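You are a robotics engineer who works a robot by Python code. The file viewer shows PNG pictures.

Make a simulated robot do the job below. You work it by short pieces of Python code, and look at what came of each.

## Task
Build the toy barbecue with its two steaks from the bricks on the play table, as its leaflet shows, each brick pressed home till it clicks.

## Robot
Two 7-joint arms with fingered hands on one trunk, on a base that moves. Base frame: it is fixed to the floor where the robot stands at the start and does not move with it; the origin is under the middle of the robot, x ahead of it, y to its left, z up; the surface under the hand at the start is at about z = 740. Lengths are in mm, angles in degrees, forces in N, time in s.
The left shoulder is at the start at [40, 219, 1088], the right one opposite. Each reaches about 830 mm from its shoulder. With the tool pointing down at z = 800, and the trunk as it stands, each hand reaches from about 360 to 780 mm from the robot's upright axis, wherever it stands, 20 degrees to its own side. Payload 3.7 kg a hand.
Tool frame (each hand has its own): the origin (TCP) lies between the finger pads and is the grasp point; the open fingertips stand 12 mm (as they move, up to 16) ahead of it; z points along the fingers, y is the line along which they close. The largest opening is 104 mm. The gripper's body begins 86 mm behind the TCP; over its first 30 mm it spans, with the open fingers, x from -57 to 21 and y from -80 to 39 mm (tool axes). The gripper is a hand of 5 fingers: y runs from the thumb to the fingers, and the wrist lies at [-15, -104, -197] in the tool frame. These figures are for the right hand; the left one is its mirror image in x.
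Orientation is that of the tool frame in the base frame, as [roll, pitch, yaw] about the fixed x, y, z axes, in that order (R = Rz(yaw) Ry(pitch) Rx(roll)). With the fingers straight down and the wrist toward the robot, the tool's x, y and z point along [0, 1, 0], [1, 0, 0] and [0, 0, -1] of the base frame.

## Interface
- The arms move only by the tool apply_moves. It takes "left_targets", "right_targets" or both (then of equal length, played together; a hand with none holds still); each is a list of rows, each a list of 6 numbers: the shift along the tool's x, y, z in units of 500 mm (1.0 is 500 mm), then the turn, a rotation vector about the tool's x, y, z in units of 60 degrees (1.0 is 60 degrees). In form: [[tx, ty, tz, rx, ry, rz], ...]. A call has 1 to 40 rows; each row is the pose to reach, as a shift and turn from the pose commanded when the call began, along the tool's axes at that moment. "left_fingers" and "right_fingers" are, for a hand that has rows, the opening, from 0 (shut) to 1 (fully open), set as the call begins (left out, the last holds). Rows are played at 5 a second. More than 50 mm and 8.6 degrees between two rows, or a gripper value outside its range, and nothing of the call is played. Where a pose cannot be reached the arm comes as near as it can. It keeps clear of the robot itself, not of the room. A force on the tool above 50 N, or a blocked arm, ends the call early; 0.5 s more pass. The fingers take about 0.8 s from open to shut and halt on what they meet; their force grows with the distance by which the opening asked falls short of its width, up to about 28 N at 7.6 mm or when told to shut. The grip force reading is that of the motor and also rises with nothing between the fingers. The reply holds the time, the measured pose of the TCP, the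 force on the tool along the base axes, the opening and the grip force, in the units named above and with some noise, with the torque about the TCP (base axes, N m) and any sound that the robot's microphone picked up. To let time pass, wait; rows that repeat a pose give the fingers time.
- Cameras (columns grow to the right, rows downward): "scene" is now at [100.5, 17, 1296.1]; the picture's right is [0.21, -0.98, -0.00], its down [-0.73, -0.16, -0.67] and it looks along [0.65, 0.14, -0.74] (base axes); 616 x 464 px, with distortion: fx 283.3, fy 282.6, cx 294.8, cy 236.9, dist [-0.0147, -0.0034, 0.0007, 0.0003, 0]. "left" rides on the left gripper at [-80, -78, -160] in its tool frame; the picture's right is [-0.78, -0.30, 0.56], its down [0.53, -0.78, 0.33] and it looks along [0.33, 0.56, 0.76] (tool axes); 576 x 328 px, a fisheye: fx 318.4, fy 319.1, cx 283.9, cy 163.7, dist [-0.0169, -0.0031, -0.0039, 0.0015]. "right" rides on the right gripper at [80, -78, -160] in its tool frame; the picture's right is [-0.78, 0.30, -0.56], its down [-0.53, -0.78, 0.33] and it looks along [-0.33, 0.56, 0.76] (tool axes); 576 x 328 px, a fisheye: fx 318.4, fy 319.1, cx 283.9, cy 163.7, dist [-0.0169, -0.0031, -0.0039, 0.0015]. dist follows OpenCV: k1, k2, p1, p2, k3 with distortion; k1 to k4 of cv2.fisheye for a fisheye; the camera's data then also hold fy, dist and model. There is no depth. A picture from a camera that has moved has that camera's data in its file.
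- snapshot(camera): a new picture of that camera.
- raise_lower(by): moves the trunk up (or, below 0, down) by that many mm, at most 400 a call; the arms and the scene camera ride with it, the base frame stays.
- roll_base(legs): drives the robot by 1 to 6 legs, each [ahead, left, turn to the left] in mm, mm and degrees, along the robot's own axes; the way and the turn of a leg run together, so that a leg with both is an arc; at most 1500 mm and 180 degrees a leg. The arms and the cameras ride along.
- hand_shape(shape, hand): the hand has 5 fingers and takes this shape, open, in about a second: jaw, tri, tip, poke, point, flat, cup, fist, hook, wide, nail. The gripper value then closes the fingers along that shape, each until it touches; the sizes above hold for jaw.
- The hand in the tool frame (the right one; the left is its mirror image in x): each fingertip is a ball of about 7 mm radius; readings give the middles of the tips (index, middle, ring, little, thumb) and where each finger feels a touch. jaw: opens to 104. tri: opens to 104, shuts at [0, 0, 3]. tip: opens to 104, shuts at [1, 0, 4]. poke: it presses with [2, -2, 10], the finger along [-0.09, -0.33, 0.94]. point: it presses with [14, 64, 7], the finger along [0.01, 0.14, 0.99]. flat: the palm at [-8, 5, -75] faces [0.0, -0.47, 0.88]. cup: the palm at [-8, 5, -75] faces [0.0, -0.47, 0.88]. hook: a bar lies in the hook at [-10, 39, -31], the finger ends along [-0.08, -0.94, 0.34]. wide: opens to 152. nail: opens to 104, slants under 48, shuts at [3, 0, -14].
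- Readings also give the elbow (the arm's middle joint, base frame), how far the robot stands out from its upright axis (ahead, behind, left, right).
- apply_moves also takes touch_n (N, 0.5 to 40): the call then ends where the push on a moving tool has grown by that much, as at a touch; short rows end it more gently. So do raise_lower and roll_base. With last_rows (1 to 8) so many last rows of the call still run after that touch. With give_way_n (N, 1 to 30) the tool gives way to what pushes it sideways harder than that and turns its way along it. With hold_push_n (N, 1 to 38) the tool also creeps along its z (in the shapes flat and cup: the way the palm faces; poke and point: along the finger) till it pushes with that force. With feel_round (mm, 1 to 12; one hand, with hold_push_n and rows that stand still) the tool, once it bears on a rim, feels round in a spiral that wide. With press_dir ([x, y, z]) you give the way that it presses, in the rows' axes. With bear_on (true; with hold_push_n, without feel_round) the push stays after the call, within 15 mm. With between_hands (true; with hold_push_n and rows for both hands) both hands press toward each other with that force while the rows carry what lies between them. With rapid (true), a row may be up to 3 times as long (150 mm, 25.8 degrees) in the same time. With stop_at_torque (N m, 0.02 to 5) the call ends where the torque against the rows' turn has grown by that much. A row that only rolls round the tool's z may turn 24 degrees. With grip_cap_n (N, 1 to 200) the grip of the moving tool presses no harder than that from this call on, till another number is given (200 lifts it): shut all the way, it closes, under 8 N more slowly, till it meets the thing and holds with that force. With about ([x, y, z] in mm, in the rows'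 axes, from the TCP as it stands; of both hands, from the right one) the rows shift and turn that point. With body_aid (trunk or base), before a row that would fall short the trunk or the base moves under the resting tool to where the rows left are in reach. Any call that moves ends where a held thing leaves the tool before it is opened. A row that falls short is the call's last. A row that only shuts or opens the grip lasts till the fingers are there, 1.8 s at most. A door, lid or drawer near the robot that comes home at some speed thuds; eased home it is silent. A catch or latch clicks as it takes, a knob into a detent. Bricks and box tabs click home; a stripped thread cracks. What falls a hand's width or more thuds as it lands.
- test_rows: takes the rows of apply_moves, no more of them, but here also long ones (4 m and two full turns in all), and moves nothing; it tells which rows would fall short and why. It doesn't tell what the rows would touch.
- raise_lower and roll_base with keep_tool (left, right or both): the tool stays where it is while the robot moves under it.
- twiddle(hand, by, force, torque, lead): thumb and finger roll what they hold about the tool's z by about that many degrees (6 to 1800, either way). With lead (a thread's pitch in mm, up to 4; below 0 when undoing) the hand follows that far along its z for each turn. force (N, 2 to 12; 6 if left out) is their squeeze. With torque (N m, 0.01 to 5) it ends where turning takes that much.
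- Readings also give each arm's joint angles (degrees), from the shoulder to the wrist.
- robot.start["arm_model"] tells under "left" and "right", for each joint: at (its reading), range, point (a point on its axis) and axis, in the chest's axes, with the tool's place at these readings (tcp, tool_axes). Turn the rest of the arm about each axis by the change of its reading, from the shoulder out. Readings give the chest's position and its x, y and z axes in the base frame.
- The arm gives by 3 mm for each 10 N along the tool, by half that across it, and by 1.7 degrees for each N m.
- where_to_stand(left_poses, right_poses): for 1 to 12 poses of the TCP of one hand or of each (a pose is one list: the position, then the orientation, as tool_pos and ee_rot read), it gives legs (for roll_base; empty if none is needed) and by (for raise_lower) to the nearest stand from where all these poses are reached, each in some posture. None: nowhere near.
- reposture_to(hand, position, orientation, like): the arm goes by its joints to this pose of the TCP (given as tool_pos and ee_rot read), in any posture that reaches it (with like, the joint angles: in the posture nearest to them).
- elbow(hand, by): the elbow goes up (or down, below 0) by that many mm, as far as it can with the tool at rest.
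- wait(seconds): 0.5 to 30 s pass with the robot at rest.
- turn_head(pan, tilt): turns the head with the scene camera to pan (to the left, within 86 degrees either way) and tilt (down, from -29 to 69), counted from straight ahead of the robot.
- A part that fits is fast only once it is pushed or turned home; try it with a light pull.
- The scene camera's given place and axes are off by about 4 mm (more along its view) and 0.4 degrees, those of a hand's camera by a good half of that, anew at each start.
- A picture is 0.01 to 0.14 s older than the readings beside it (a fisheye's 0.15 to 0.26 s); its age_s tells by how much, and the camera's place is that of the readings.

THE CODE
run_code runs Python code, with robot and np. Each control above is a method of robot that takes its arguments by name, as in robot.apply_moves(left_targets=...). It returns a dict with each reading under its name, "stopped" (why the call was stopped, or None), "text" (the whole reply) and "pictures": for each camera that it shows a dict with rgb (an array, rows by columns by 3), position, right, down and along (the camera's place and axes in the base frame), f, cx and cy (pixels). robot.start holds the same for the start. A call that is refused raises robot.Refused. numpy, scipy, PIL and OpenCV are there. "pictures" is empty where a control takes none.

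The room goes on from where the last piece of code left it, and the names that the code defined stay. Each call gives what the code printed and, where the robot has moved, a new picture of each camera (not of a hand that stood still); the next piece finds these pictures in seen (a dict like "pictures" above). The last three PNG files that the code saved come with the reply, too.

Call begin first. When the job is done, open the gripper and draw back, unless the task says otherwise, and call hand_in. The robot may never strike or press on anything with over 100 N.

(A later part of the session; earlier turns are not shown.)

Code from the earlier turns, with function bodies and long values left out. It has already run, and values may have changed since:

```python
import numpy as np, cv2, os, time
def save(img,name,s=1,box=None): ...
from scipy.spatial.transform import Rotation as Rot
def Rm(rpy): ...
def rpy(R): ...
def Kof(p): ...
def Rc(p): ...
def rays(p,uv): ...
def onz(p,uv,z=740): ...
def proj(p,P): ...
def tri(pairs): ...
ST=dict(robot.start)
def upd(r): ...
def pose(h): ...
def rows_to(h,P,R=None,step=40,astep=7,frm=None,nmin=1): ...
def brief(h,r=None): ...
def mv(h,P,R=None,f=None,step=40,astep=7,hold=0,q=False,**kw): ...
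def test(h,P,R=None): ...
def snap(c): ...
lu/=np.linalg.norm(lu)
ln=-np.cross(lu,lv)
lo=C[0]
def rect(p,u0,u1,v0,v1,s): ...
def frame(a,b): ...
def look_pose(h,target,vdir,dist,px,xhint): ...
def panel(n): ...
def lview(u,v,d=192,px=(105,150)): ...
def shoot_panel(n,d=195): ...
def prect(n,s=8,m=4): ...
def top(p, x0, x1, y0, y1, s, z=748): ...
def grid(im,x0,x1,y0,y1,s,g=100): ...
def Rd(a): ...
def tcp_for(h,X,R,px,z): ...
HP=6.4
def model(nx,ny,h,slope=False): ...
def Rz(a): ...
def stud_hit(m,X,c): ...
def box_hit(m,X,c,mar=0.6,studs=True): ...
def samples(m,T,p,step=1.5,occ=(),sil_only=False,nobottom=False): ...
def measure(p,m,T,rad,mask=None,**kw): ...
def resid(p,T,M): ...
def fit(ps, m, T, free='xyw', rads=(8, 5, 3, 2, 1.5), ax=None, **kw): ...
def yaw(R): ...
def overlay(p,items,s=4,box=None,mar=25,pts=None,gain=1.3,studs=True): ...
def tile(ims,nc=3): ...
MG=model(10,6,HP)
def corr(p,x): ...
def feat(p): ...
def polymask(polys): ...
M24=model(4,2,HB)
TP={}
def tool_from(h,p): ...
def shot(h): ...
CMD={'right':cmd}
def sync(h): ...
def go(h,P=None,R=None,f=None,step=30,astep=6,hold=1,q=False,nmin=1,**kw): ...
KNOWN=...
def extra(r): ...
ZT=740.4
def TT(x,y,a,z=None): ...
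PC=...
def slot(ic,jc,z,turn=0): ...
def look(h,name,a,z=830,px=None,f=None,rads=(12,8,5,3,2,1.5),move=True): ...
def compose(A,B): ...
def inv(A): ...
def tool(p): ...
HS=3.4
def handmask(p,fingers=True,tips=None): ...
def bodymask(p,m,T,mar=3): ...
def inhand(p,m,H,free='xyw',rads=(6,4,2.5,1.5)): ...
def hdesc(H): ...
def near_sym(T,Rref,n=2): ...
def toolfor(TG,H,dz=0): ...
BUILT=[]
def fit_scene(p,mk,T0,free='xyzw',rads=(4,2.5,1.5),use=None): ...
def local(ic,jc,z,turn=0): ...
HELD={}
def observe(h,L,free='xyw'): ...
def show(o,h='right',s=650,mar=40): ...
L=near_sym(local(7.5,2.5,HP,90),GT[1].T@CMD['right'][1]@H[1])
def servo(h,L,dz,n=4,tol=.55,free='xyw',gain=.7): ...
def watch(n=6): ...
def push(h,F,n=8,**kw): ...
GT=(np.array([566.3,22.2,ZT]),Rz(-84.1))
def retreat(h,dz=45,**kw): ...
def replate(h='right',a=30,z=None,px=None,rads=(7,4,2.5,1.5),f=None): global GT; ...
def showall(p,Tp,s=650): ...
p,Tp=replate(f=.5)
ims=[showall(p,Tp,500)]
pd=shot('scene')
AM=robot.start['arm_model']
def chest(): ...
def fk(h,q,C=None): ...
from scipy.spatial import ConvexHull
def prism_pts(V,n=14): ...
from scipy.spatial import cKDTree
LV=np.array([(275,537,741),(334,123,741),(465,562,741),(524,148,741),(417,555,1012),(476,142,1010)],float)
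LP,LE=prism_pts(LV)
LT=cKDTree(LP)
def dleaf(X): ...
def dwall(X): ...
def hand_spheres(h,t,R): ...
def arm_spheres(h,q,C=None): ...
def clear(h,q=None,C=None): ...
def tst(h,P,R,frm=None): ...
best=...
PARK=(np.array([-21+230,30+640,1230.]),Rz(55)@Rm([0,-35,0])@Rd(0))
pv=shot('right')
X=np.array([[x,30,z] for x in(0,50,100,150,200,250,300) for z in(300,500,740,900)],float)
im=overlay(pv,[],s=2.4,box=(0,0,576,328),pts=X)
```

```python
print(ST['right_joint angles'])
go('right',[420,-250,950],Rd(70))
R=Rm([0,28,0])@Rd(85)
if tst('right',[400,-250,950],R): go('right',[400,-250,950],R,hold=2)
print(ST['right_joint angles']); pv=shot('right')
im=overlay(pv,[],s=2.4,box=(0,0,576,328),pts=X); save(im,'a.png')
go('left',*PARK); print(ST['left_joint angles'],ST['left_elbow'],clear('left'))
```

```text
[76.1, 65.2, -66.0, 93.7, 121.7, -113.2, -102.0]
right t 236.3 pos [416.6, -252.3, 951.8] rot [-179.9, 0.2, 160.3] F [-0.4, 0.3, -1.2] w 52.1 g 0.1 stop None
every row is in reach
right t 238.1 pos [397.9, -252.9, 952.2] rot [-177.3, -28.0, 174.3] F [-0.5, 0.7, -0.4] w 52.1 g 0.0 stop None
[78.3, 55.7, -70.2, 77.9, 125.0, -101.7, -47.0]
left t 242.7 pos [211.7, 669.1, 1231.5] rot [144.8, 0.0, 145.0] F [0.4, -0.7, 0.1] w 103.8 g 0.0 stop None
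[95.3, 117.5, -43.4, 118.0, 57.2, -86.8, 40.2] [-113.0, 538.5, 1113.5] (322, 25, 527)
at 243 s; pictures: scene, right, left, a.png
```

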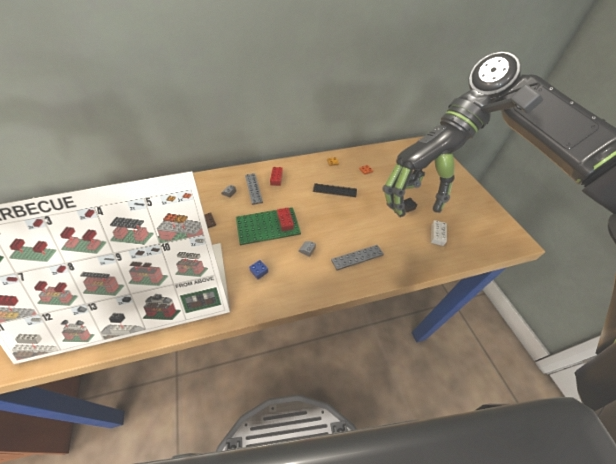

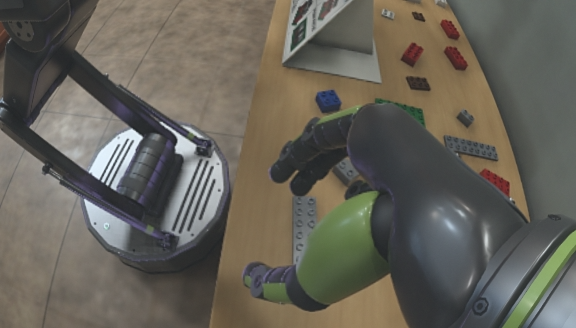

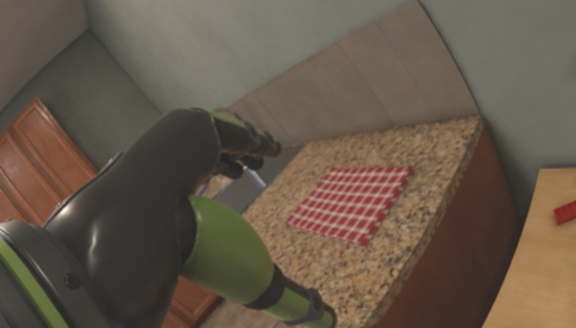

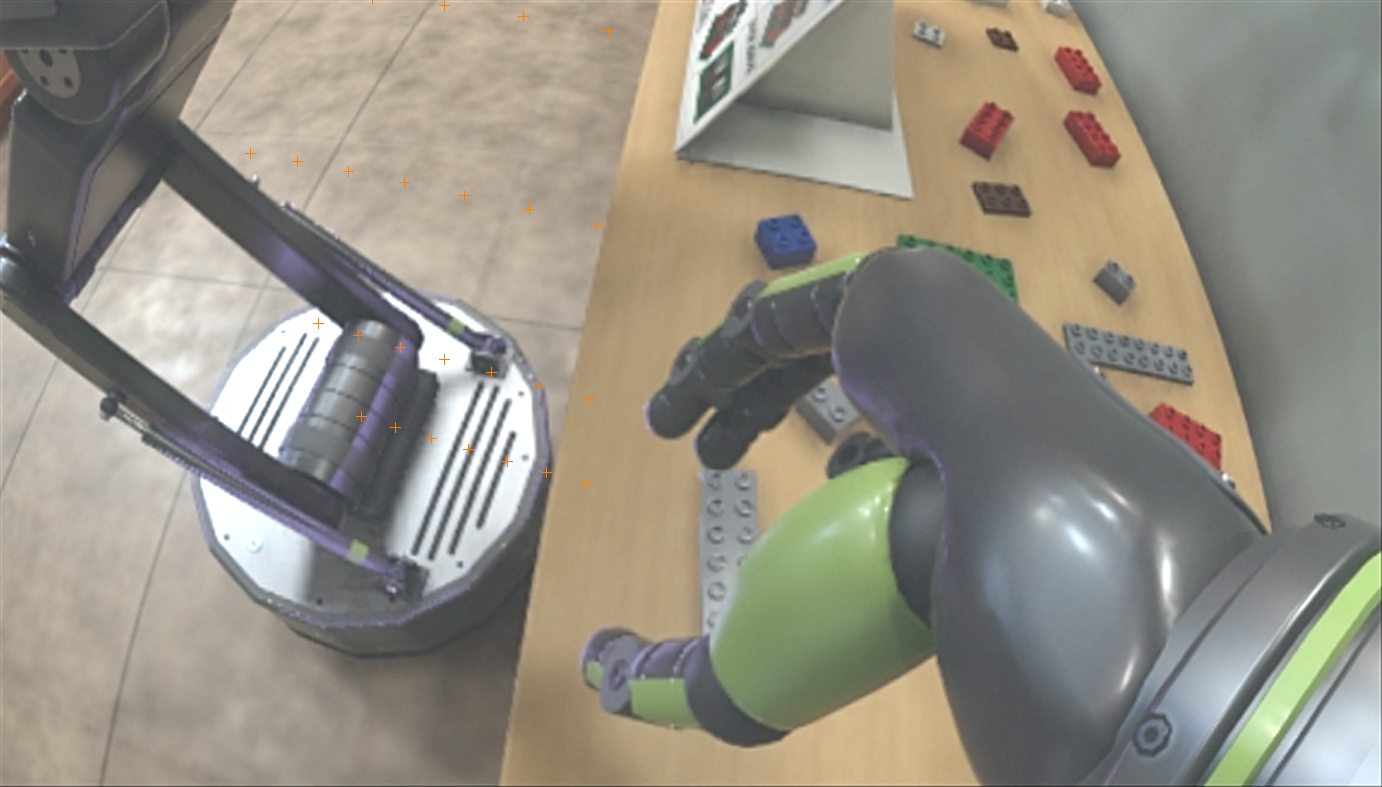

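```python
go('right',[430,-200,930],Rd(50))
def drive(legs,**kw):
    r=upd(robot.roll_base(legs=legs,**kw)); print('base',r['robot x, y, heading'],'t',r['time'],r['stopped'],extra(r)); sync('right'); sync('left'); return r
def trunk(by):
    r=upd(robot.raise_lower(by=by)); sync('right'); sync('left'); print('chest',r['chest position'],r['stopped'])
drive([[170,0,0]])
upd(robot.turn_head(pan=-5,tilt=58))
T=PC['R5'][1]; a=yaw(T[1])+90
tst('right',T[0]+[0,0,18],Rd(a)); tst('right',slot(1.5,2.5,HP)[0]+[0,0,18],Rd(96))
print(clear('left'),clear('right'))
```

```text
right t 245.5 pos [425.8, -203.3, 930.8] rot [-180.0, 0.0, 140.4] F [0.5, -0.7, 0.2] w 52.1 g 0.2 stop None
base [151.1, 29.3, 0.5] t 247.6 None 
every row is in reach
every row is in reach
(218, 0, 359) (321, 24, 198)
at 249 s; pictures: scene, right, left
```

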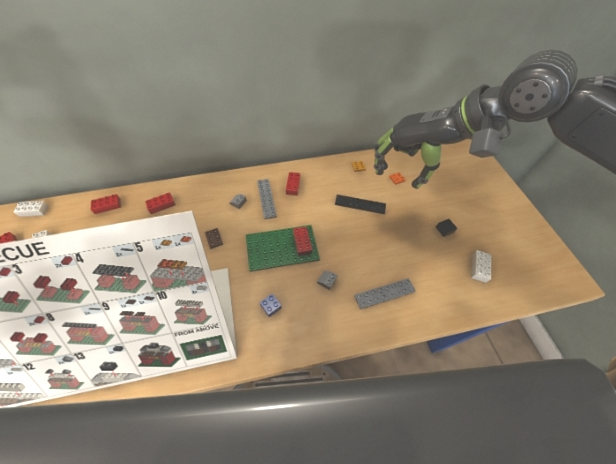

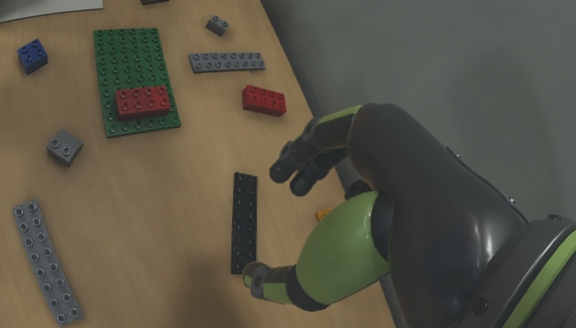

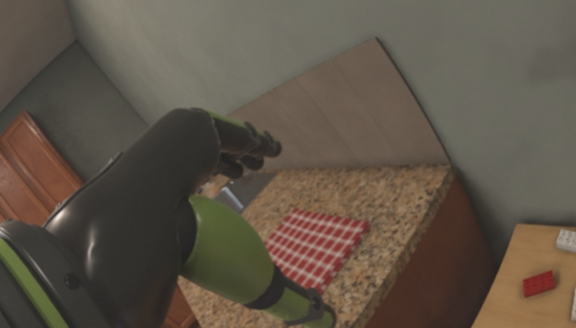

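```python
def hclear(h,P,R):
    X,r=hand_spheres(h,np.array(P,float),R); return round((dleaf(X)-r).min()),round((dwall(X)-r).min())
def grasp_R(T,across,ahint):
    # across: 'y' closes along the piece's y (its width), 'x' along its length
    a0=yaw(T[1])+(90 if across=='y' else 0); a=a0+180*np.round((ahint-a0)/180); return Rd(a),a
def present(h,name,p):
    m,T=PC[name]; q=dict(p,mask=handmask(p)); T2,inf=fit([q],m,T,'xyw',rads=(5,3,2,1.5))
    nS=len(samples(m,T2,p)); d=T2[0]-T[0]
    print('  seen',name,d,round(yaw(T2[1])-yaw(T[1]),1),inf['n'],nS,inf['med']); return T2,(np.linalg.norm(d)<4 and inf['med']<.3 and inf['n']>20)
def pick(h,name,across,ahint,hz,open_mm,cap=12,off=(0,0),lift=45,wmax=104.,dolook=True,close=0.):
    ims=[]; m,T=PC[name]; R,a=grasp_R(T,across,ahint); f=open_mm/wmax
    if dolook: ims.append(look(h,name,a,z=820,f=f)); m,T=PC[name]; R,a=grasp_R(T,across,ahint)
    P=T[0]+[0,0,hz]+R@np.array([off[0],off[1],0]); print('grasp',P,round(a,1),'clear',hclear(h,P,R))
    go(h,P+[0,0,30],R,f=f,hold=2,q=True); p=shot(h); T2,ok=present(h,name,p)
    if not ok: return False,ims+[overlay(p,[(m,T)],s=400,mar=35)]
    e=(T2[0]+R@np.array([off[0],off[1],0])-p['tp'])[:2]; P2=CMD[h][0]+np.r_[e,0]; ez=(p['tp'][2]+pose(h)[0][2])/2-CMD[h][0][2]
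    P2[2]=P[2]-ez*.7
    r=go(h,P2,R,step=6,touch_n=4,hold=2,q=True); p=shot(h); T2,ok=present(h,name,p)
    ims.append(overlay(p,[(m,T2)],s=400,mar=30))
    if not ok or r['stopped']: return False,ims
    r=go(h,f=close,grip_cap_n=cap,hold=3); pa=shot(h)
    zs=[pa['tp'][2],p['tp'][2],pose(h)[0][2],P[2]]; H=compose(inv(tool(pa)),T2); H=(np.r_[H[0][:2],np.mean(zs)-T[0][2]],H[1])
    r=go(h,CMD[h][0]+[0,0,lift],step=8,hold=2); p=shot(h); H,inf=inhand(p,m,H); HELD[h]=(m,H); print(np.round(zs,1),*hdesc(H),inf['n'],inf['med'])
    ims.append(overlay(p,[(m,compose(tool(p),H))],s=400,mar=30))
    return True,ims
ok,ims=pick('right','R5','y',78,18.5,50); print(ok,clear('right'),ST['right_joint angles']); save(tile(ims),'a.png')
```

```text
right t 251.7 pos [803.3, -81.3, 822.9] rot [-179.8, -0.2, 168.5] F [0.2, -0.4, 0.6] w 50.7 g 0.1 stop None
R5 [757.57 -18.02 740.4 ] -11.2 moved [0.91 2.73 0.  ] 186 0.24
grasp [757.57 -18.02 758.9 ] 78.8 clear (248, 23)
  seen R5 [-0.76  0.31  0.  ] -0.4 168 213 0.07
  seen R5 [-0.46 -0.55  0.  ] -0.8 144 213 0.16
right t 257.4 pos [758.6, -15.7, 759.4] rot [-179.8, -0.2, 168.5] F [0.0, 0.1, 0.7] w 26.3 g 12.0 stop None
    right_touch: [[9.9, 12.9, 4.2], [-9.3, 13.9, 4.0], -, -, [-0.1, -16.9, 2.7]]
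right t 259.1 pos [758.5, -16.5, 804.7] rot [-179.8, -0.2, 168.6] F [0.5, -0.3, 0.1] w 25.8 g 11.9 stop None
    right_touch: [[8.6, 13.0, 3.5], [-9.3, 14.0, 4.3], -, -, [-0.1, -17.7, 3.2]]
[758.6 758.7 759.4 758.9] H [-0.92 -3.16 18.51] [   0.18   -0.07 -179.2 ] 121 0.18
True (250, 18, 23) [72.2, 15.3, -73.0, 47.4, 99.3, -64.0, -56.2]
at 259 s; pictures: scene, right, a.png
```

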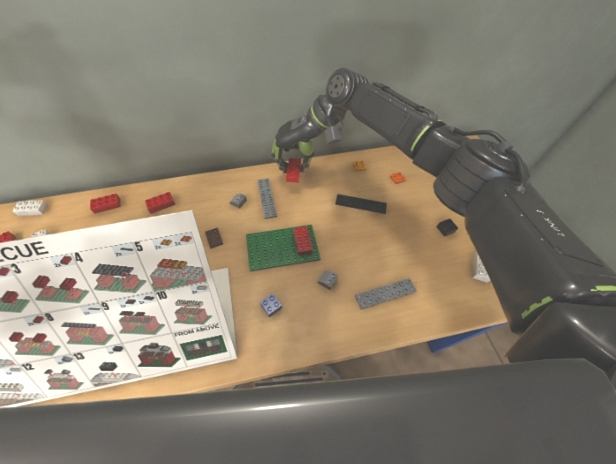

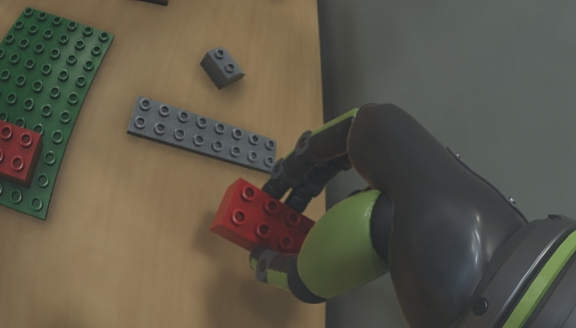

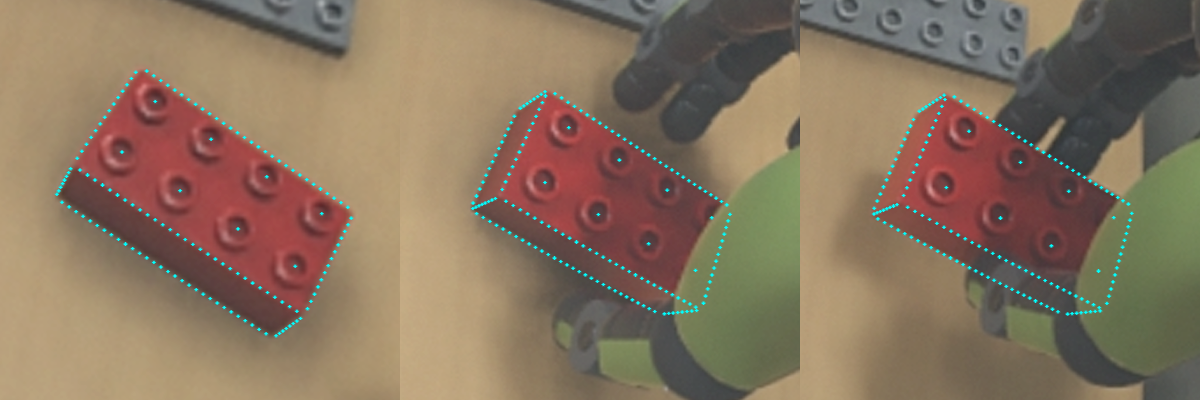

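```python
_go=go
def go(h,P=None,R=None,**kw):
    c=CMD[h]; P_=c[0] if P is None else np.array(P,float); R_=c[1] if R is None else R
    rv=Rot.from_matrix(c[1].T@R_).as_rotvec(); cl=np.array([hclear(h,c[0]+(P_-c[0])*u,c[1]@Rot.from_rotvec(rv*u).as_matrix()) for u in np.linspace(0,1,11)])
    if cl[1:,0].min()<min(LIM[0],cl[0,0]-1) or cl[1:,1].min()<min(LIM[1],cl[0,1]-1): raise RuntimeError(f'clearance {cl.tolist()} for {P_}')
    return _go(h,P,R,**kw)
LIM=[12,0]
def stack_top(): return max([l[0][2]+m['h'] for n,m,l in BUILT]+[HP])+ZT+HS
def approach(h,L,ahint,sym=2,dz=7.,n=4):
    m,H=HELD[h]; L=near_sym(L,GT[1].T@Rd(ahint)@H[1],sym); TG=compose(GT,L)
    P,R=toolfor(TG,H); zs=max(stack_top()+H[0][2]+22,P[2]+30); print('target',P,rpy(R),hclear(h,P,R))
    if CMD[h][0][2]<zs: go(h,np.r_[CMD[h][0][:2],zs],q=True)
    go(h,np.r_[P[:2],zs],R,astep=5,step=25,q=True)
    go(h,P+[0,0,dz+9],R,step=10,hold=2,touch_n=4,q=True)
    o=servo(h,L,dz,n=n); return L,o
def touchdown(h,L,d=9,F=4):
    r=go(h,CMD[h][0]-[0,0,d],step=1,touch_n=F,q=True); return observe(h,L)
def extra(r): return ' | '.join(l for l in r['text'].split('\n') if not any(k in l.split(':')[0] for k in KNOWN) and not l.startswith('stopped in row'))
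def brief(h,r=None):
    r=r or ST; s_=r.get('stopped')
    print(h,'t',r.get('time'),'pos',r[h+'_tool_pos'],'rot',r[h+'_ee_rot'],'F',r[h+'_ft_force'],'w',r[h+'_grip_width'],'g',r[h+'_grasp_force'],'' if not s_ else 'TOUCH' if 'as much as was asked' in s_ else s_)
GT=(np.array([567.8,22.0,ZT]),Rz(-84.1))
L,o=approach('right',local(1.5,2.5,HP,90),96)
o=touchdown('right',L); print(clear('right')); save(show(o),'a.png')
```

```text
target [561.69  72.87 765.3 ] [-179.81   -0.07 -174.9 ] (33, 208)
  err(i,j,z) [ 0.78 -3.09 18.98] rot [ 0.05  0.03 -1.38] | H [-0.57 -3.45 18.51] 0.12 | plate [570.28  22.6  737.7 ] -83.32 107 0.21
  err(i,j,z) [-2.14  0.51  4.63] rot [-0.04  0.22  1.07] | H [-0.6  -3.61 18.51] 0.13 | plate [569.6   20.62 740.68] -84.45 107 0.06
  err(i,j,z) [-0.07  0.57  6.84] rot [-0.16  0.19  0.56] | H [-0.8  -3.77 18.51] 0.14 | plate [569.02  20.67 742.04] -84.48 108 0.07
  err(i,j,z) [0.38 0.57 7.6 ] rot [-0.06  0.16  0.24] | H [-0.81 -3.67 18.51] 0.13 | plate [569.5   21.07 741.35] -84.43 108 0.09
  err(i,j,z) [ 2.08 -0.92  8.81] rot [-0.3   0.26 -1.01] | H [-0.79 -3.75 18.51] 0.15 | plate [569.39  21.2  738.99] -83.91 109 0.21
right t 269.5 pos [563.7, 72.3, 768.6] rot [-179.6, -0.5, -175.6] F [0.1, 0.6, 0.5] w 24.6 g 12.2 TOUCH
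    right_touch: [[8.9, 13.2, 3.9], [-10.1, 12.5, 3.7], -, -, [-0.2, -18.3, 3.3]]
  err(i,j,z) [-0.44 -0.02  2.88] rot [-0.17  0.28 -0.22] | H [-0.83 -3.64 18.51] 0.14 | plate [569.54  20.64 740.38] -84.32 107 0.06
(34, 24, 210)
at 269 s; pictures: scene, right, a.png
```

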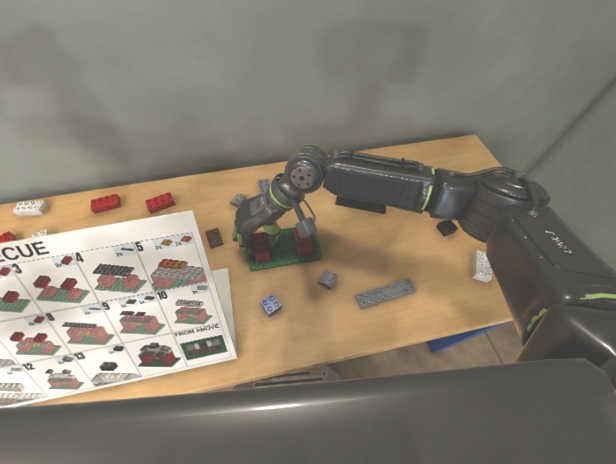

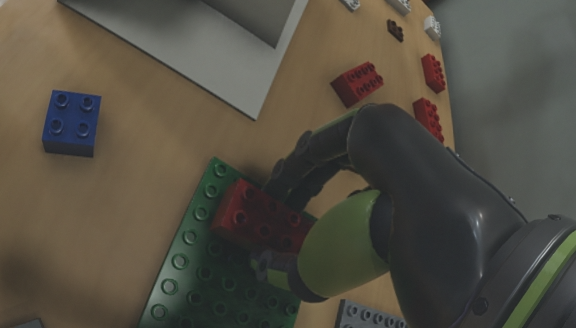

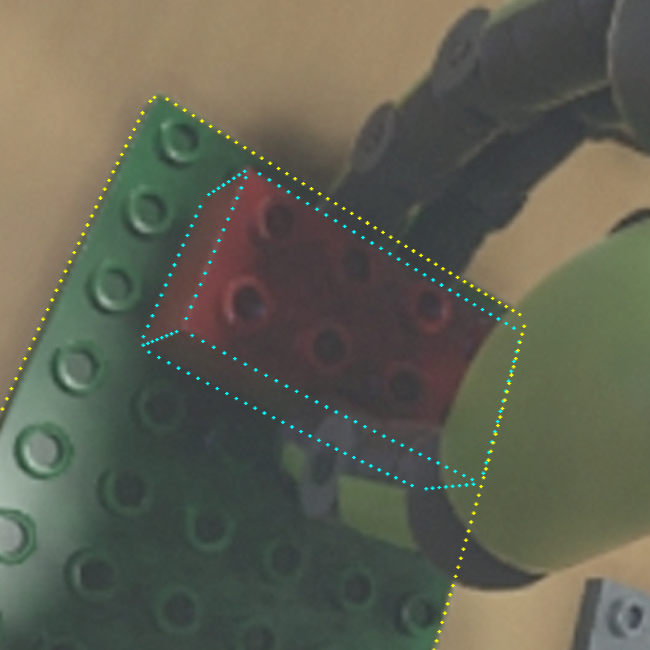

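```python
def push(h,F,n=8,**kw):
    r=upd(robot.apply_moves(**{h+'_targets':[[0]*6]*n},hold_push_n=F,**kw)); sync(h)
    print(' push',F,'z',r[h+'_tool_pos'],round(TP[h][0][2],1),'F',r[h+'_ft_force'],'T',r[h+'_wrist_torque'],r['stopped'] or '',extra(r)); return r
def press_grip(h,L,seq=((10,14),(24,200),(37,200)),obs=True):
    for F,cap in seq:
        r=push(h,F,n=9,grip_cap_n=cap,**{h+'_fingers':0.})
        if 'click' in r['text']: return True
        if obs: observe(h,L)
    return False
ck=press_grip('right',L); print(ck)
o=observe('right',L); save(show(o),'a.png')
```

```text
push 10 z [563.7, 73.8, 768.6] 767.7 F [-1.1, -2.3, 9.7] T [-0.05, 0.03, 0.04]  right_touch: [[9.3, 13.6, 3.9], [-9.2, 12.7, 2.9], -, -, [0.3, -19.5, 2.4]]
  err(i,j,z) [-1.14  0.44  1.41] rot [-0.1  0.1 -0.1] | H [-0.94 -3.2  18.51] 0.08 | plate [569.52  21.1  741.37] -84.26 110 0.05
 push 24 z [563.3, 73.1, 763.9] 762.9 F [-0.7, -4.2, 23.1] T [-0.19, 0.0, -0.03]  right_touch: [[8.6, 11.2, 2.9], [-7.3, 13.0, 2.7], -, -, [0.9, -19.2, 1.9]] | heard: click
True
  err(i,j,z) [-1.95  0.97 -2.98] rot [ 0.24 -0.4  -0.09] | H [-0.79 -2.79 18.51] 0.1 | plate [568.67  21.13 740.99] -84.21 117 0.06
at 273 s; pictures: scene, right, a.png
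```

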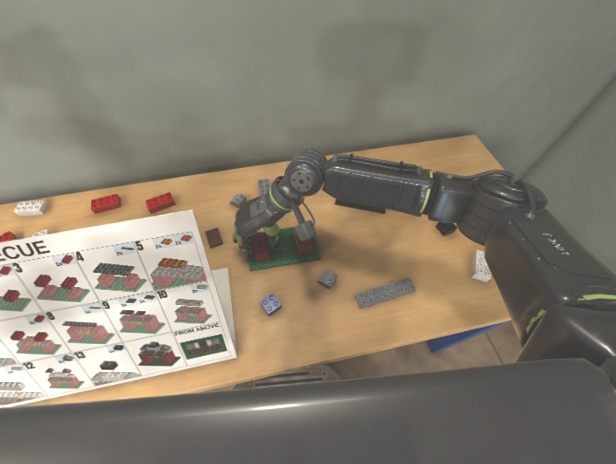

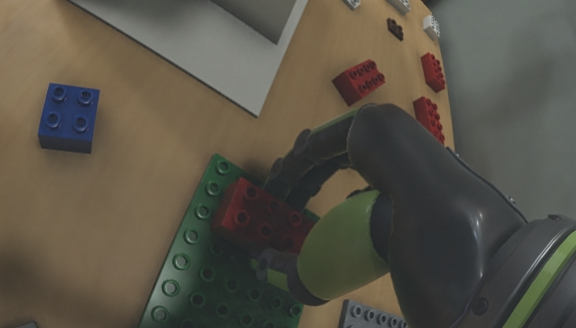

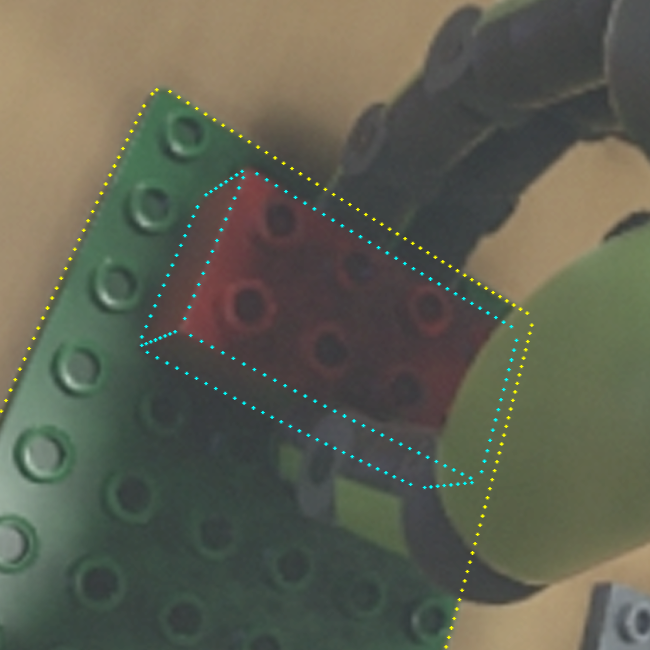

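```python
def release(h,open_mm,wmax=104.,dz=45):
    push(h,2,n=6); go(h,f=open_mm/wmax,hold=2,q=True); retreat(h,dz,q=True)
release('right',44); BUILT.append(('R5',M24,L))
p,Tp=replate(a=45); save(showall(p,Tp),'a.png')
```

```text
push 2 z [563.6, 72.5, 764.2] 765.4 F [-0.5, -0.1, 2.8] T [-0.01, -0.02, -0.05]  right_touch: [[8.3, 13.0, 3.2], [-7.6, 12.9, 3.1], -, -, [2.0, -18.9, 2.0]]
plate [568.3   20.24 738.27] -83.62 {'n': 713, 'med': 0.19} shift [ 0.5  -1.76]
at 281 s; pictures: scene, right, a.png
```

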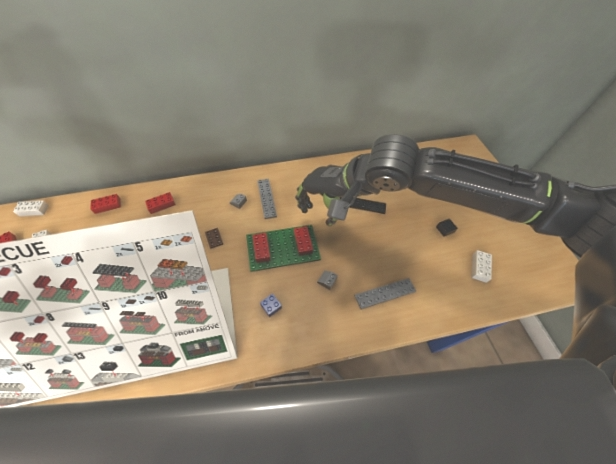

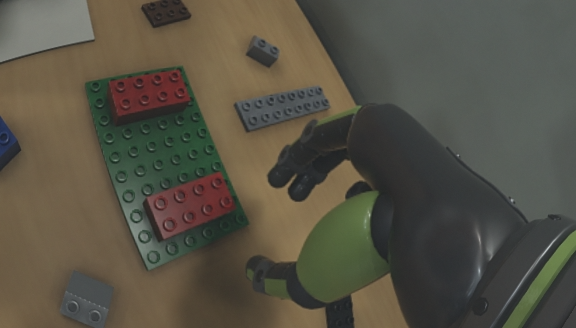

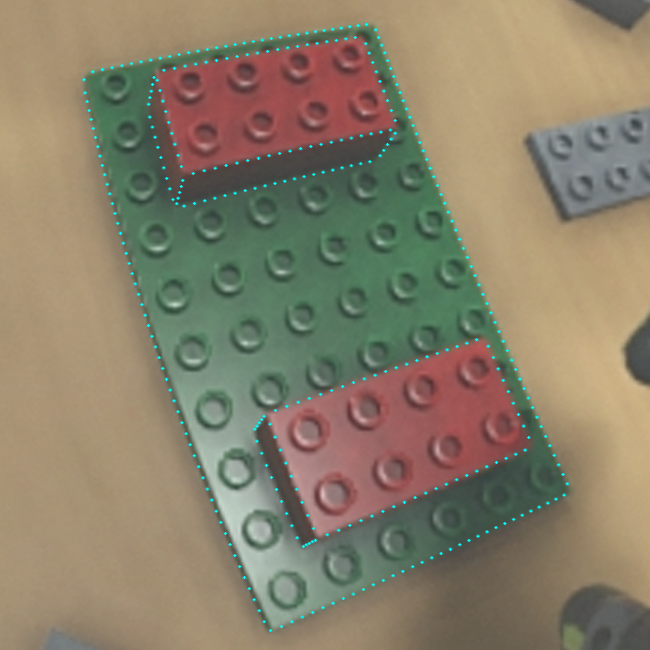

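```python
def rod(ax,t):
    K=np.array([[0,-ax[2],ax[1]],[ax[2],0,-ax[0]],[-ax[1],ax[0],0]]); return np.eye(3)+np.sin(t)*K+(1-np.cos(t))*K@K
AMn={h:dict(pt=np.array(AM[h]['point']),ax=np.array([np.array(a)/np.linalg.norm(a) for a in AM[h]['axis']]),at=np.array(AM[h]['at']),tcp=np.array(AM[h]['tcp']),R=np.array(AM[h]['tool_axes']).T,rg=np.array(AM[h]['range'])) for h in AM}
def fkc(h,q):
    a=AMn[h]; Rt=np.eye(3); t=np.zeros(3); P=np.zeros((7,3)); A=np.zeros((7,3))
    for i in range(7):
        P[i]=Rt@a['pt'][i]+t; A[i]=Rt@a['ax'][i]; Ri=rod(A[i],np.radians(q[i]-a['at'][i])); Rt=Ri@Rt; t=Ri@(t-P[i])+P[i]
    return P,A,Rt@a['tcp']+t,Rt@a['R']
def ik(h,P,R,C,E,q0):
    c,Rb=C; P=Rb.T@(P-c); R=Rb.T@R; E=Rb.T@(E-c); q=np.array(q0,float); rg=AMn[h]['rg']
    for it in range(40):
        X,A,t,Rt=fkc(h,q); w=.02 if it<30 else .002
        e=np.r_[P-t,200*Rot.from_matrix(R@Rt.T).as_rotvec(),w*5*(E-X[3])]
        J=np.vstack([np.cross(A,t-X).T,200*A.T,w*5*(np.cross(A,X[3]-X)*(np.arange(7)<3)[:,None]).T])
        dq=np.degrees(np.linalg.solve(J.T@J+np.eye(7)*60,J.T@e)); dq*=min(1,20/np.abs(dq).max())
        q=np.clip(q+dq,rg[:,0]+2,rg[:,1]-2)
        if np.abs(dq).max()<.05: break
    X,A,t,Rt=fkc(h,q); return q,np.linalg.norm(np.r_[P-t,200*Rot.from_matrix(R@Rt.T).as_rotvec()])
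def geo(h,P,R,b,sw):
    C=(np.array([b[0]+3,b[1],b[3]]),Rz(b[2])); s=-1 if h=='right' else 1
    S=C[0]+C[1]@np.array([37.8,s*219.2,.6]); W=P+R@np.array([15*s,-104,-197.]); d=np.linalg.norm(W-S)
    if d>590 or d<300: return None
    u=(W-S)/d; k=(318**2-293.5**2+d*d)/(2*d); rr=np.sqrt(318**2-k*k); side=np.cross([0,0,1],u)*s; side/=np.linalg.norm(side); up=np.cross(u,side)*s
    E=S+u*k+rr*(side*np.cos(np.radians(sw))+up*np.sin(np.radians(sw)))
    X=np.vstack([S+(E-S)*np.linspace(0,1,6)[:,None],E+(W-E)*np.linspace(0,1,7)[:,None]]); r=np.r_[np.full(6,69),np.linspace(68,50,7)]
    return min((dleaf(X)-r).min(),(dwall(X)-r).min()+40),E,C,d
def tiltR(a,t): return Rd(a)@Rm([0,t,0])
def search(name,h,bases,tilts=(0,),hz=18.5,top=3):
    m,T=PC[name]; out=[]
    for k in range(4):
        a=(yaw(T[1])+90*k+180)%360-180
        for t in tilts:
            R=tiltR(a,t); P=T[0]+[0,0,hz]; hc=hclear(h,P,R); hc2=hclear(h,P+[0,0,70],R)
            if min(hc[0],hc2[0])<20 or hc[1]<0: continue
            c=[]
            for b in bases:
                g=[geo(h,P,R,b,sw) for sw in(5,30)]
                if g[0] is None: continue
                c.append((min(g[0][0],g[1][0],90)-.1*abs(g[0][3]-500),b,g[1]))
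            c.sort(key=lambda x:-x[0]); got=0
            for sc_,b,g in c[:12]:
                q,e=ik(h,P,R,g[2],g[1],[70,40,-60,80,70,-70,0]); mg=np.minimum(q-AMn[h]['rg'][:,0],AMn[h]['rg'][:,1]-q).min()
                if e<3 and mg>6 and abs(q[6])<85:
                    print(name,h,'along' if k%2==0 else 'across','a',round(a),'tilt',t,'hand',hc,hc2[0],'base',b,'arm',round(g[0]),'d',round(g[3]),q.round()); got+=1
                    if got>=1: break
RB=[(round(min(165,168-0.116*y)),y,hd,z) for y in(0,60,120,180,240,300) for hd in(15,30,45,60) for z in(1130,1220)]
for n in('R4','R3','R2','Br2','Br3','S1','W2'): search(n,'right',RB,tilts=(0,-20,20) if n in('R4','Br3','W2') else (0,))
LB=[(round(165-0.116*y),y,hd,z) for y in(200,280,360,440) for hd in(0,-15,-30,-45) for z in(1130,1220)]
for n in('R1','W1','W2','R2'): search(n,'left',LB)
```

```text
R4 right along a 67 tilt 20 hand (30, 135) 43 base (161, 60, 30, 1220) arm 88 d 495 [  77.   25. -128.   80.   87.   -4.   29.]
Br2 right across a 100 tilt 0 hand (72, 85) 85 base (154, 120, 60, 1220) arm 113 d 520 [  76.   40. -122.   71.  113.  -12.  -26.]
Br3 right across a 109 tilt 0 hand (57, 129) 65 base (165, 0, 30, 1220) arm 124 d 503 [  79.   24. -127.   77.  137.  -19.  -65.]
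Br3 right across a 109 tilt -20 hand (43, 185) 51 base (165, 0, 15, 1220) arm 78 d 501 [  79.    8. -131.   78.   57.   -6.    3.]
Br3 right across a 109 tilt 20 hand (76, 64) 88 base (161, 60, 30, 1130) arm 106 d 502 [  88.   33. -126.   77.  152.  -46.  -67.]
S1 right across a 60 tilt 0 hand (84, 50) 95 base (165, 0, 15, 1130) arm 162 d 499 [  90.   17. -126.   78.   76.  -20.   32.]
W2 right across a 108 tilt 0 hand (82, 76) 94 base (133, 300, 60, 1220) arm 116 d 488 [  75.   53. -120.   82.  125.  -14.  -50.]
W2 right across a 108 tilt -20 hand (27, 130) 39 base (140, 240, 60, 1220) arm 99 d 473 [  77.   43. -125.   86.   14.  -19.   54.]
W2 right across a 108 tilt 20 hand (143, 11) 155 base (133, 300, 60, 1220) arm 53 d 550 [  69.   46. -114.   59.  157.  -42.  -72.]
R1 left along a -57 tilt 0 hand (134, 76) 142 base (123, 360, -15, 1220) arm 167 d 495 [ 49.  76. -92.  80. 141. -26. -82.]
W2 left across a -72 tilt 0 hand (75, 101) 85 base (133, 280, 0, 1130) arm 119 d 492 [  91.   56. -127.   80.  145.  -40.  -84.]
R2 left along a -75 tilt 0 hand (151, 5) 164 base (114, 440, -45, 1220) arm 56 d 491 [ 52.  75. -96.  81. 134. -18. -65.]
at 281 s; pictures: none, as the robot has not moved
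```

```python
def detail(name,h,a,t,b,sws=(-10,10,30,50),hz=18.5):
    m,T=PC[name]; R=tiltR(a,t); P=T[0]+[0,0,hz]; print(name,h,a,t,b,'hand',hclear(h,P,R))
    for sw in sws:
        g=geo(h,P,R,b,sw)
        if g is None: print('  too far'); return
        best=min((ik(h,P,R,g[2],g[1],q0) for q0 in([70,40,-60,80,70,-70,0],[70,20,-110,80,10,-30,70])),key=lambda x:x[1]+.01*abs(x[0][6]))
        print('  sw',sw,'arm',round(g[0]),'d',round(g[3]),'E',g[1].round(),best[0].round(),round(best[1],1))
detail('R3','right',25,0,(154,120,45,1130))
detail('R2','right',15,0,(147,180,50,1180))
detail('R4','right',67,20,(161,60,30,1130))
detail('W1','left',0,0,(118,400,-15,1180))
detail('W1','left',-90,0,(118,400,-30,1180))
detail('R1','left',-57,0,(118,400,-15,1180))
detail('R1','left',33,0,(118,400,-15,1180))
detail('W2','left',-72,0,(118,400,-15,1180))
print(ST['right_joint angles'],ST['right_elbow'])
```

```text
R3 right 25 0 (154, 120, 45, 1130) hand (104, 16)
  sw -10 arm 88 d 434 E [ 629.  -25. 1002.] [ 55.  47. -74.  97.  29. -71.  77.] 0.0
  sw 10 arm 101 d 434 E [ 651.   -5. 1070.] [  76.   47. -104.   97.   36.  -63.   91.] 0.0
  sw 30 arm 106 d 434 E [ 654.   33. 1135.] [  94.   40. -130.   97.   41.  -53.  106.] 0.0
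  sw 50 arm 106 d 434 E [ 638.   84. 1187.] [ 103.   32. -145.   97.   43.  -46.  117.] 4.3
R2 right 15 0 (147, 180, 50, 1180) hand (126, -8)
  sw -10 arm 25 d 507 E [ 616.  138. 1035.] [ 57.  35. -78.  76.  27. -71.  88.] 0.0
  sw 10 arm 55 d 507 E [ 633.  159. 1088.] [  71.   35. -103.   76.   38.  -64.   99.] 0.0
  sw 30 arm 82 d 507 E [ 633.  191. 1138.] [  84.   30. -126.   76.   48.  -55.  110.] 0.0
  sw 50 arm 103 d 507 E [ 616.  230. 1179.] [  93.   22. -145.   76.   57.  -45.  120.] 0.4
R4 right 67 20 (161, 60, 30, 1130) hand (30, 135)
  sw -10 arm 88 d 450 E [ 592. -147.  995.] [ 59.  37. -82.  93.  70. -40.  23.] 0.0
  sw 10 arm 88 d 450 E [ 616. -129. 1060.] [  76.   36. -106.   93.   76.  -25.   31.] 0.0
  sw 30 arm 88 d 450 E [ 624.  -92. 1121.] [  91.   29. -129.   93.   80.  -10.   42.] 0.0
  sw 50 arm 88 d 450 E [ 614.  -41. 1171.] [  98.   23. -141.   93.   24.   -1.  106.] 0.0
W1 left 0 0 (118, 400, -15, 1180) hand (170, -31)
  sw -10 arm 134 d 471 E [ 386.  824. 1031.] [ 32.  57. -50.  87.  34. -50.  50.] 0.0
  sw 10 arm 134 d 471 E [ 418.  829. 1090.] [ 56.  62. -86.  87.  37. -41.  67.] 0.0
  sw 30 arm 134 d 471 E [ 452.  811. 1146.] [  82.   59. -124.   87.   36.  -33.   86.] 0.0
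  sw 50 arm 134 d 471 E [ 483.  771. 1192.] [  95.   52. -145.   87.   30.  -27.  104.] 3.2
W1 left -90 0 (118, 400, -30, 1180) hand (239, -37)
  sw -10 arm 5 d 560 E [ 463.  777. 1043.] [ 20.  63. -24.  55. -71.  72.  86.] 0.0
  sw 10 arm 5 d 560 E [ 479.  783. 1082.] [ 34.  70. -55.  55. -52.  64.  82.] 0.0
  sw 30 arm 5 d 560 E [ 499.  776. 1119.] [ 60.  72. -98.  55. -30.  58.  73.] 0.0
  sw 50 arm 5 d 560 E [ 521.  755. 1149.] [  83.   68. -137.   55.   -7.   55.   63.] 0.0
R1 left -57 0 (118, 400, -15, 1180) hand (134, 76)
  sw -10 arm 167 d 461 E [ 306.  867. 1030.] [ -0.  63. -14.  90.  90. -49. -49.] 0.0
  sw 10 arm 167 d 461 E [ 336.  882. 1091.] [ 19.  74. -47.  90. 105. -35. -52.] 0.0
  sw 30 arm 167 d 461 E [ 375.  874. 1148.] [  74.   77. -115.   90.  132.  -22.  -66.] 0.0
  sw 50 arm 167 d 461 E [ 418.  846. 1194.] [  96.   72. -145.   90.  161.  -17.  -88.] 5.2
R1 left 33 0 (118, 400, -15, 1180) hand (75, 82)
  sw -10 arm 77 d 385 E [ 333.  852. 1023.] [ 12.  61. -39. 110.  17. -78.  92.] 0.0
  sw 10 arm 77 d 385 E [ 381.  857. 1090.] [ 45.  69. -81. 110.  23. -72. 108.] 0.0
  sw 30 arm 77 d 385 E [ 429.  835. 1153.] [  84.   65. -130.  110.   28.  -65.  125.] 0.0
  sw 50 arm 77 d 385 E [ 472.  787. 1204.] [  95.   59. -145.  110.   29.  -61.  133.] 6.6
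W2 left -72 0 (118, 400, -15, 1180) hand (75, 101)
  sw -10 arm 147 d 450 E [ 358.  842. 1029.] [ 21.  60. -40.  93.  88. -49. -48.] 0.0
  sw 10 arm 154 d 450 E [ 393.  849. 1091.] [ 49.  67. -79.  93. 103. -34. -50.] 0.0
  sw 30 arm 157 d 450 E [ 431.  832. 1150.] [  82.   64. -125.   93.  129.  -21.  -64.] 0.0
  sw 50 arm 158 d 450 E [ 468.  793. 1197.] [  95.   58. -145.   93.  162.  -15.  -90.] 1.3
[64.1, 47.1, -77.2, 116.2, 56.2, -57.5, 26.4] [401.2, -405.5, 1020.7]
at 281 s; pictures: none, as the robot has not moved
```

```python
def drive_to(x,y,hd,order='tm'):
    bx,by,bh=ST['robot x, y, heading']; c,Rb=chest(); legs=[]; path=[]; cur=np.array([bx,by,bh],float)
    for k in order:
        if k=='t':
            if abs(hd-cur[2])>.7: legs.append([0,0,float(hd-cur[2])]); path+=[np.r_[cur[:2],cur[2]+(hd-cur[2])*u] for u in np.linspace(0,1,10)]; cur[2]=hd
        else:
            d=Rz(cur[2]).T@np.array([x-cur[0],y-cur[1],0])
            if np.linalg.norm(d)>4: legs.append([float(d[0]),float(d[1]),0]); path+=[np.r_[cur[:2]+(np.array([x,y])-cur[:2])*u,cur[2]] for u in np.linspace(0,1,10)]; cur[:2]=(x,y)
    if not legs: return
    cl=[[clear(h,C=(np.r_[b[0]+c[0]-bx,b[1]+c[1]-by,c[2]],Rz(b[2]))) for b in path] for h in('left','right')]; cl=np.array(cl)
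    print('drive clearance leaflet',cl[:,:,0].min(1),'wall',cl[:,:,2].min(1)); assert cl[:,:,0].min()>35 and cl[:,:,2].min()>10
    return drive(legs)
def inhand(p,m,H,free='xyw',rads=(6,4,2.5,1.5)):
    q=dict(p,mask=handmask(p,False)); T,inf=fit([q],m,compose(tool(p),H),free,rads=rads); return compose(inv(tool(p)),T),inf
def safe_go(h,P,R=None,seg=70,sega=20,lim=20,**kw):
    c=CMD[h]; R=c[1] if R is None else R; P=np.array(P,float); rv=Rot.from_matrix(c[1].T@R).as_rotvec()
    n=max(1,int(np.ceil(max(np.linalg.norm(P-c[0])/seg,np.degrees(np.linalg.norm(rv))/sega)))); out=[]
    for i in range(1,n+1):
        r=go(h,c[0]+(P-c[0])*i/n,c[1]@Rot.from_rotvec(rv*i/n).as_matrix(),q=True,hold=(2 if i==n else 0),**kw); cl=clear(h); out.append(cl[0])
        if cl[0]<lim or r['stopped']: raise RuntimeError(f'clear {cl} {r["stopped"]}')
    print('safe_go',out,'wall',cl[2],ST[h+'_joint angles'],ST[h+'_elbow'])
go('right',[560,-230,900],Rd(45))
drive_to(160,60,30); upd(robot.turn_head(pan=-15,tilt=55))
T=PC['R4'][1]; R=tiltR(67,22)
safe_go('right',[640,120,860],R,f=.8)
p=shot('right'); X=onz(p,[(230,150)])
T2,inf=fit([dict(p,mask=handmask(p))],M24,T,'xyw',rads=(12,8,5,3,2)); print(T2[0],yaw(T2[1]),inf['med'])
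save(overlay(p,[(M24,T2)],s=2.4,box=(0,0,576,328)),'a.png')
```

```text
right t 283.3 pos [559.5, -230.4, 897.4] rot [179.8, -0.1, 135.1] F [-0.4, -0.7, -0.8] w 44.7 g 0.0 
drive clearance leaflet [219 148] wall [362 131]
base [157.9, 62.1, 29.3] t 286.1 None 
safe_go [130, 121] wall 108 [61.8, 63.8, -69.2, 106.5, 97.5, -50.8, 2.9] [561.4, -283.5, 1049.3]
[594.5  267.87 740.4 ] 67.78239207093291 0.13
at 289 s; pictures: scene, right, left, a.png
```

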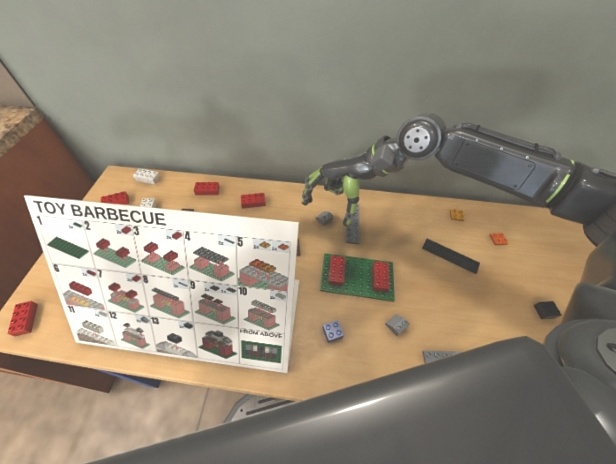

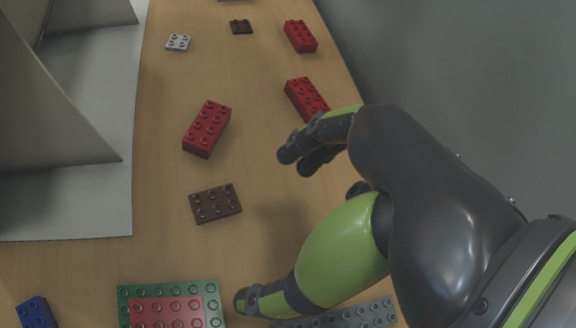

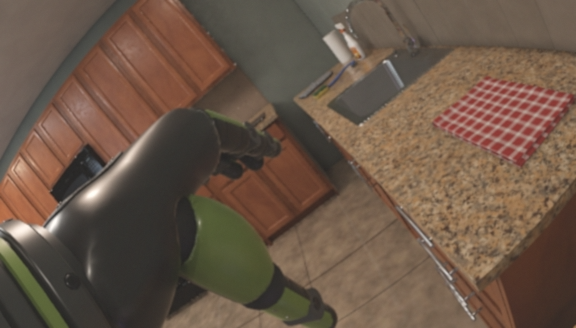

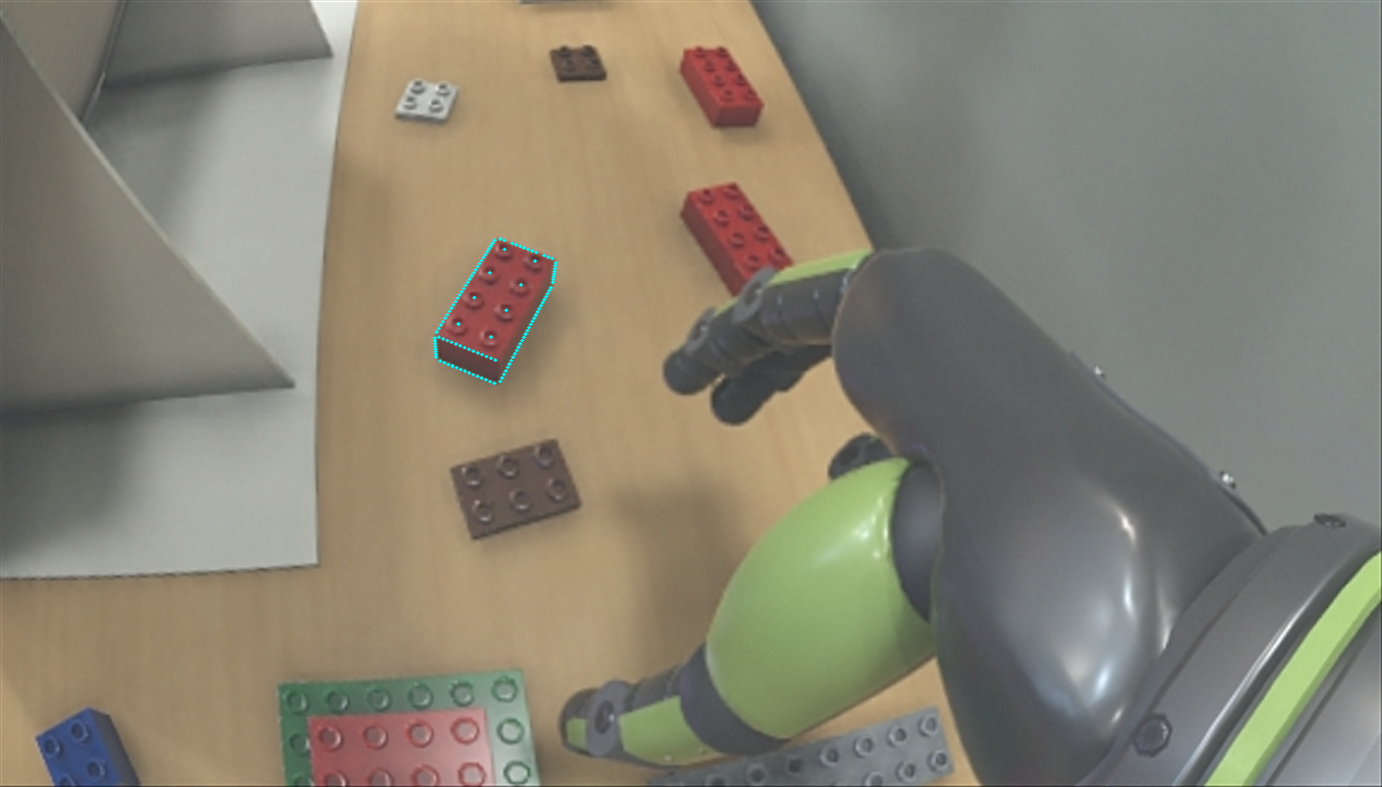

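```python
pR=p
A=onz(p,[(122,161)],743)[0]; n_=lu*[1,1,0]; n_/=np.linalg.norm(n_); print(A,onz(p,[(132,235),(138,23)],743))
for uv in[(60,85),(30,48),(2,10)]:
    d=rays(p,[uv])[0]; t=((A-p['position'])@n_)/(d@n_); X=p['position']+d*t; print(X,(X-lo)@ln)
PC['R4'][1]=T2
ims=[]
for n in('Br3','Br2','R2','whiteP'):
    m,T=PC[n]; T,inf=fit([dict(p,mask=handmask(p))],m,T,'xyw',rads=(6,4,2.5,1.5)); print(n,T[0],yaw(T[1]),inf['med']); PC[n][1]=T; ims.append(overlay(p,[(m,T)],s=300,mar=10))
s3=shot('scene')
ims.append(overlay(s3,[],s=300,box=(0,50,100,150)))
save(tile(ims,5),'a.png')
```

```text
[502.73 224.83 743.  ] [[524.63 143.93 743.  ]
 [467.29 474.71 743.  ]]
[471.12 220.29 863.84] -75.24295158552894
[457.2  218.29 905.44] -42.97187292509741
[444.52 216.47 942.86] -13.800146611130291
Br3 [605.46 180.65 740.4 ] 19.248140004459692 0.11
Br2 [631.85 478.57 740.4 ] 14.102835770220846 0.18
R2 [726.07 463.75 740.4 ] 104.88195953659637 0.22
whiteP [539.34 432.62 740.4 ] -7.050606433295059 0.14
at 289 s; pictures: a.png
```

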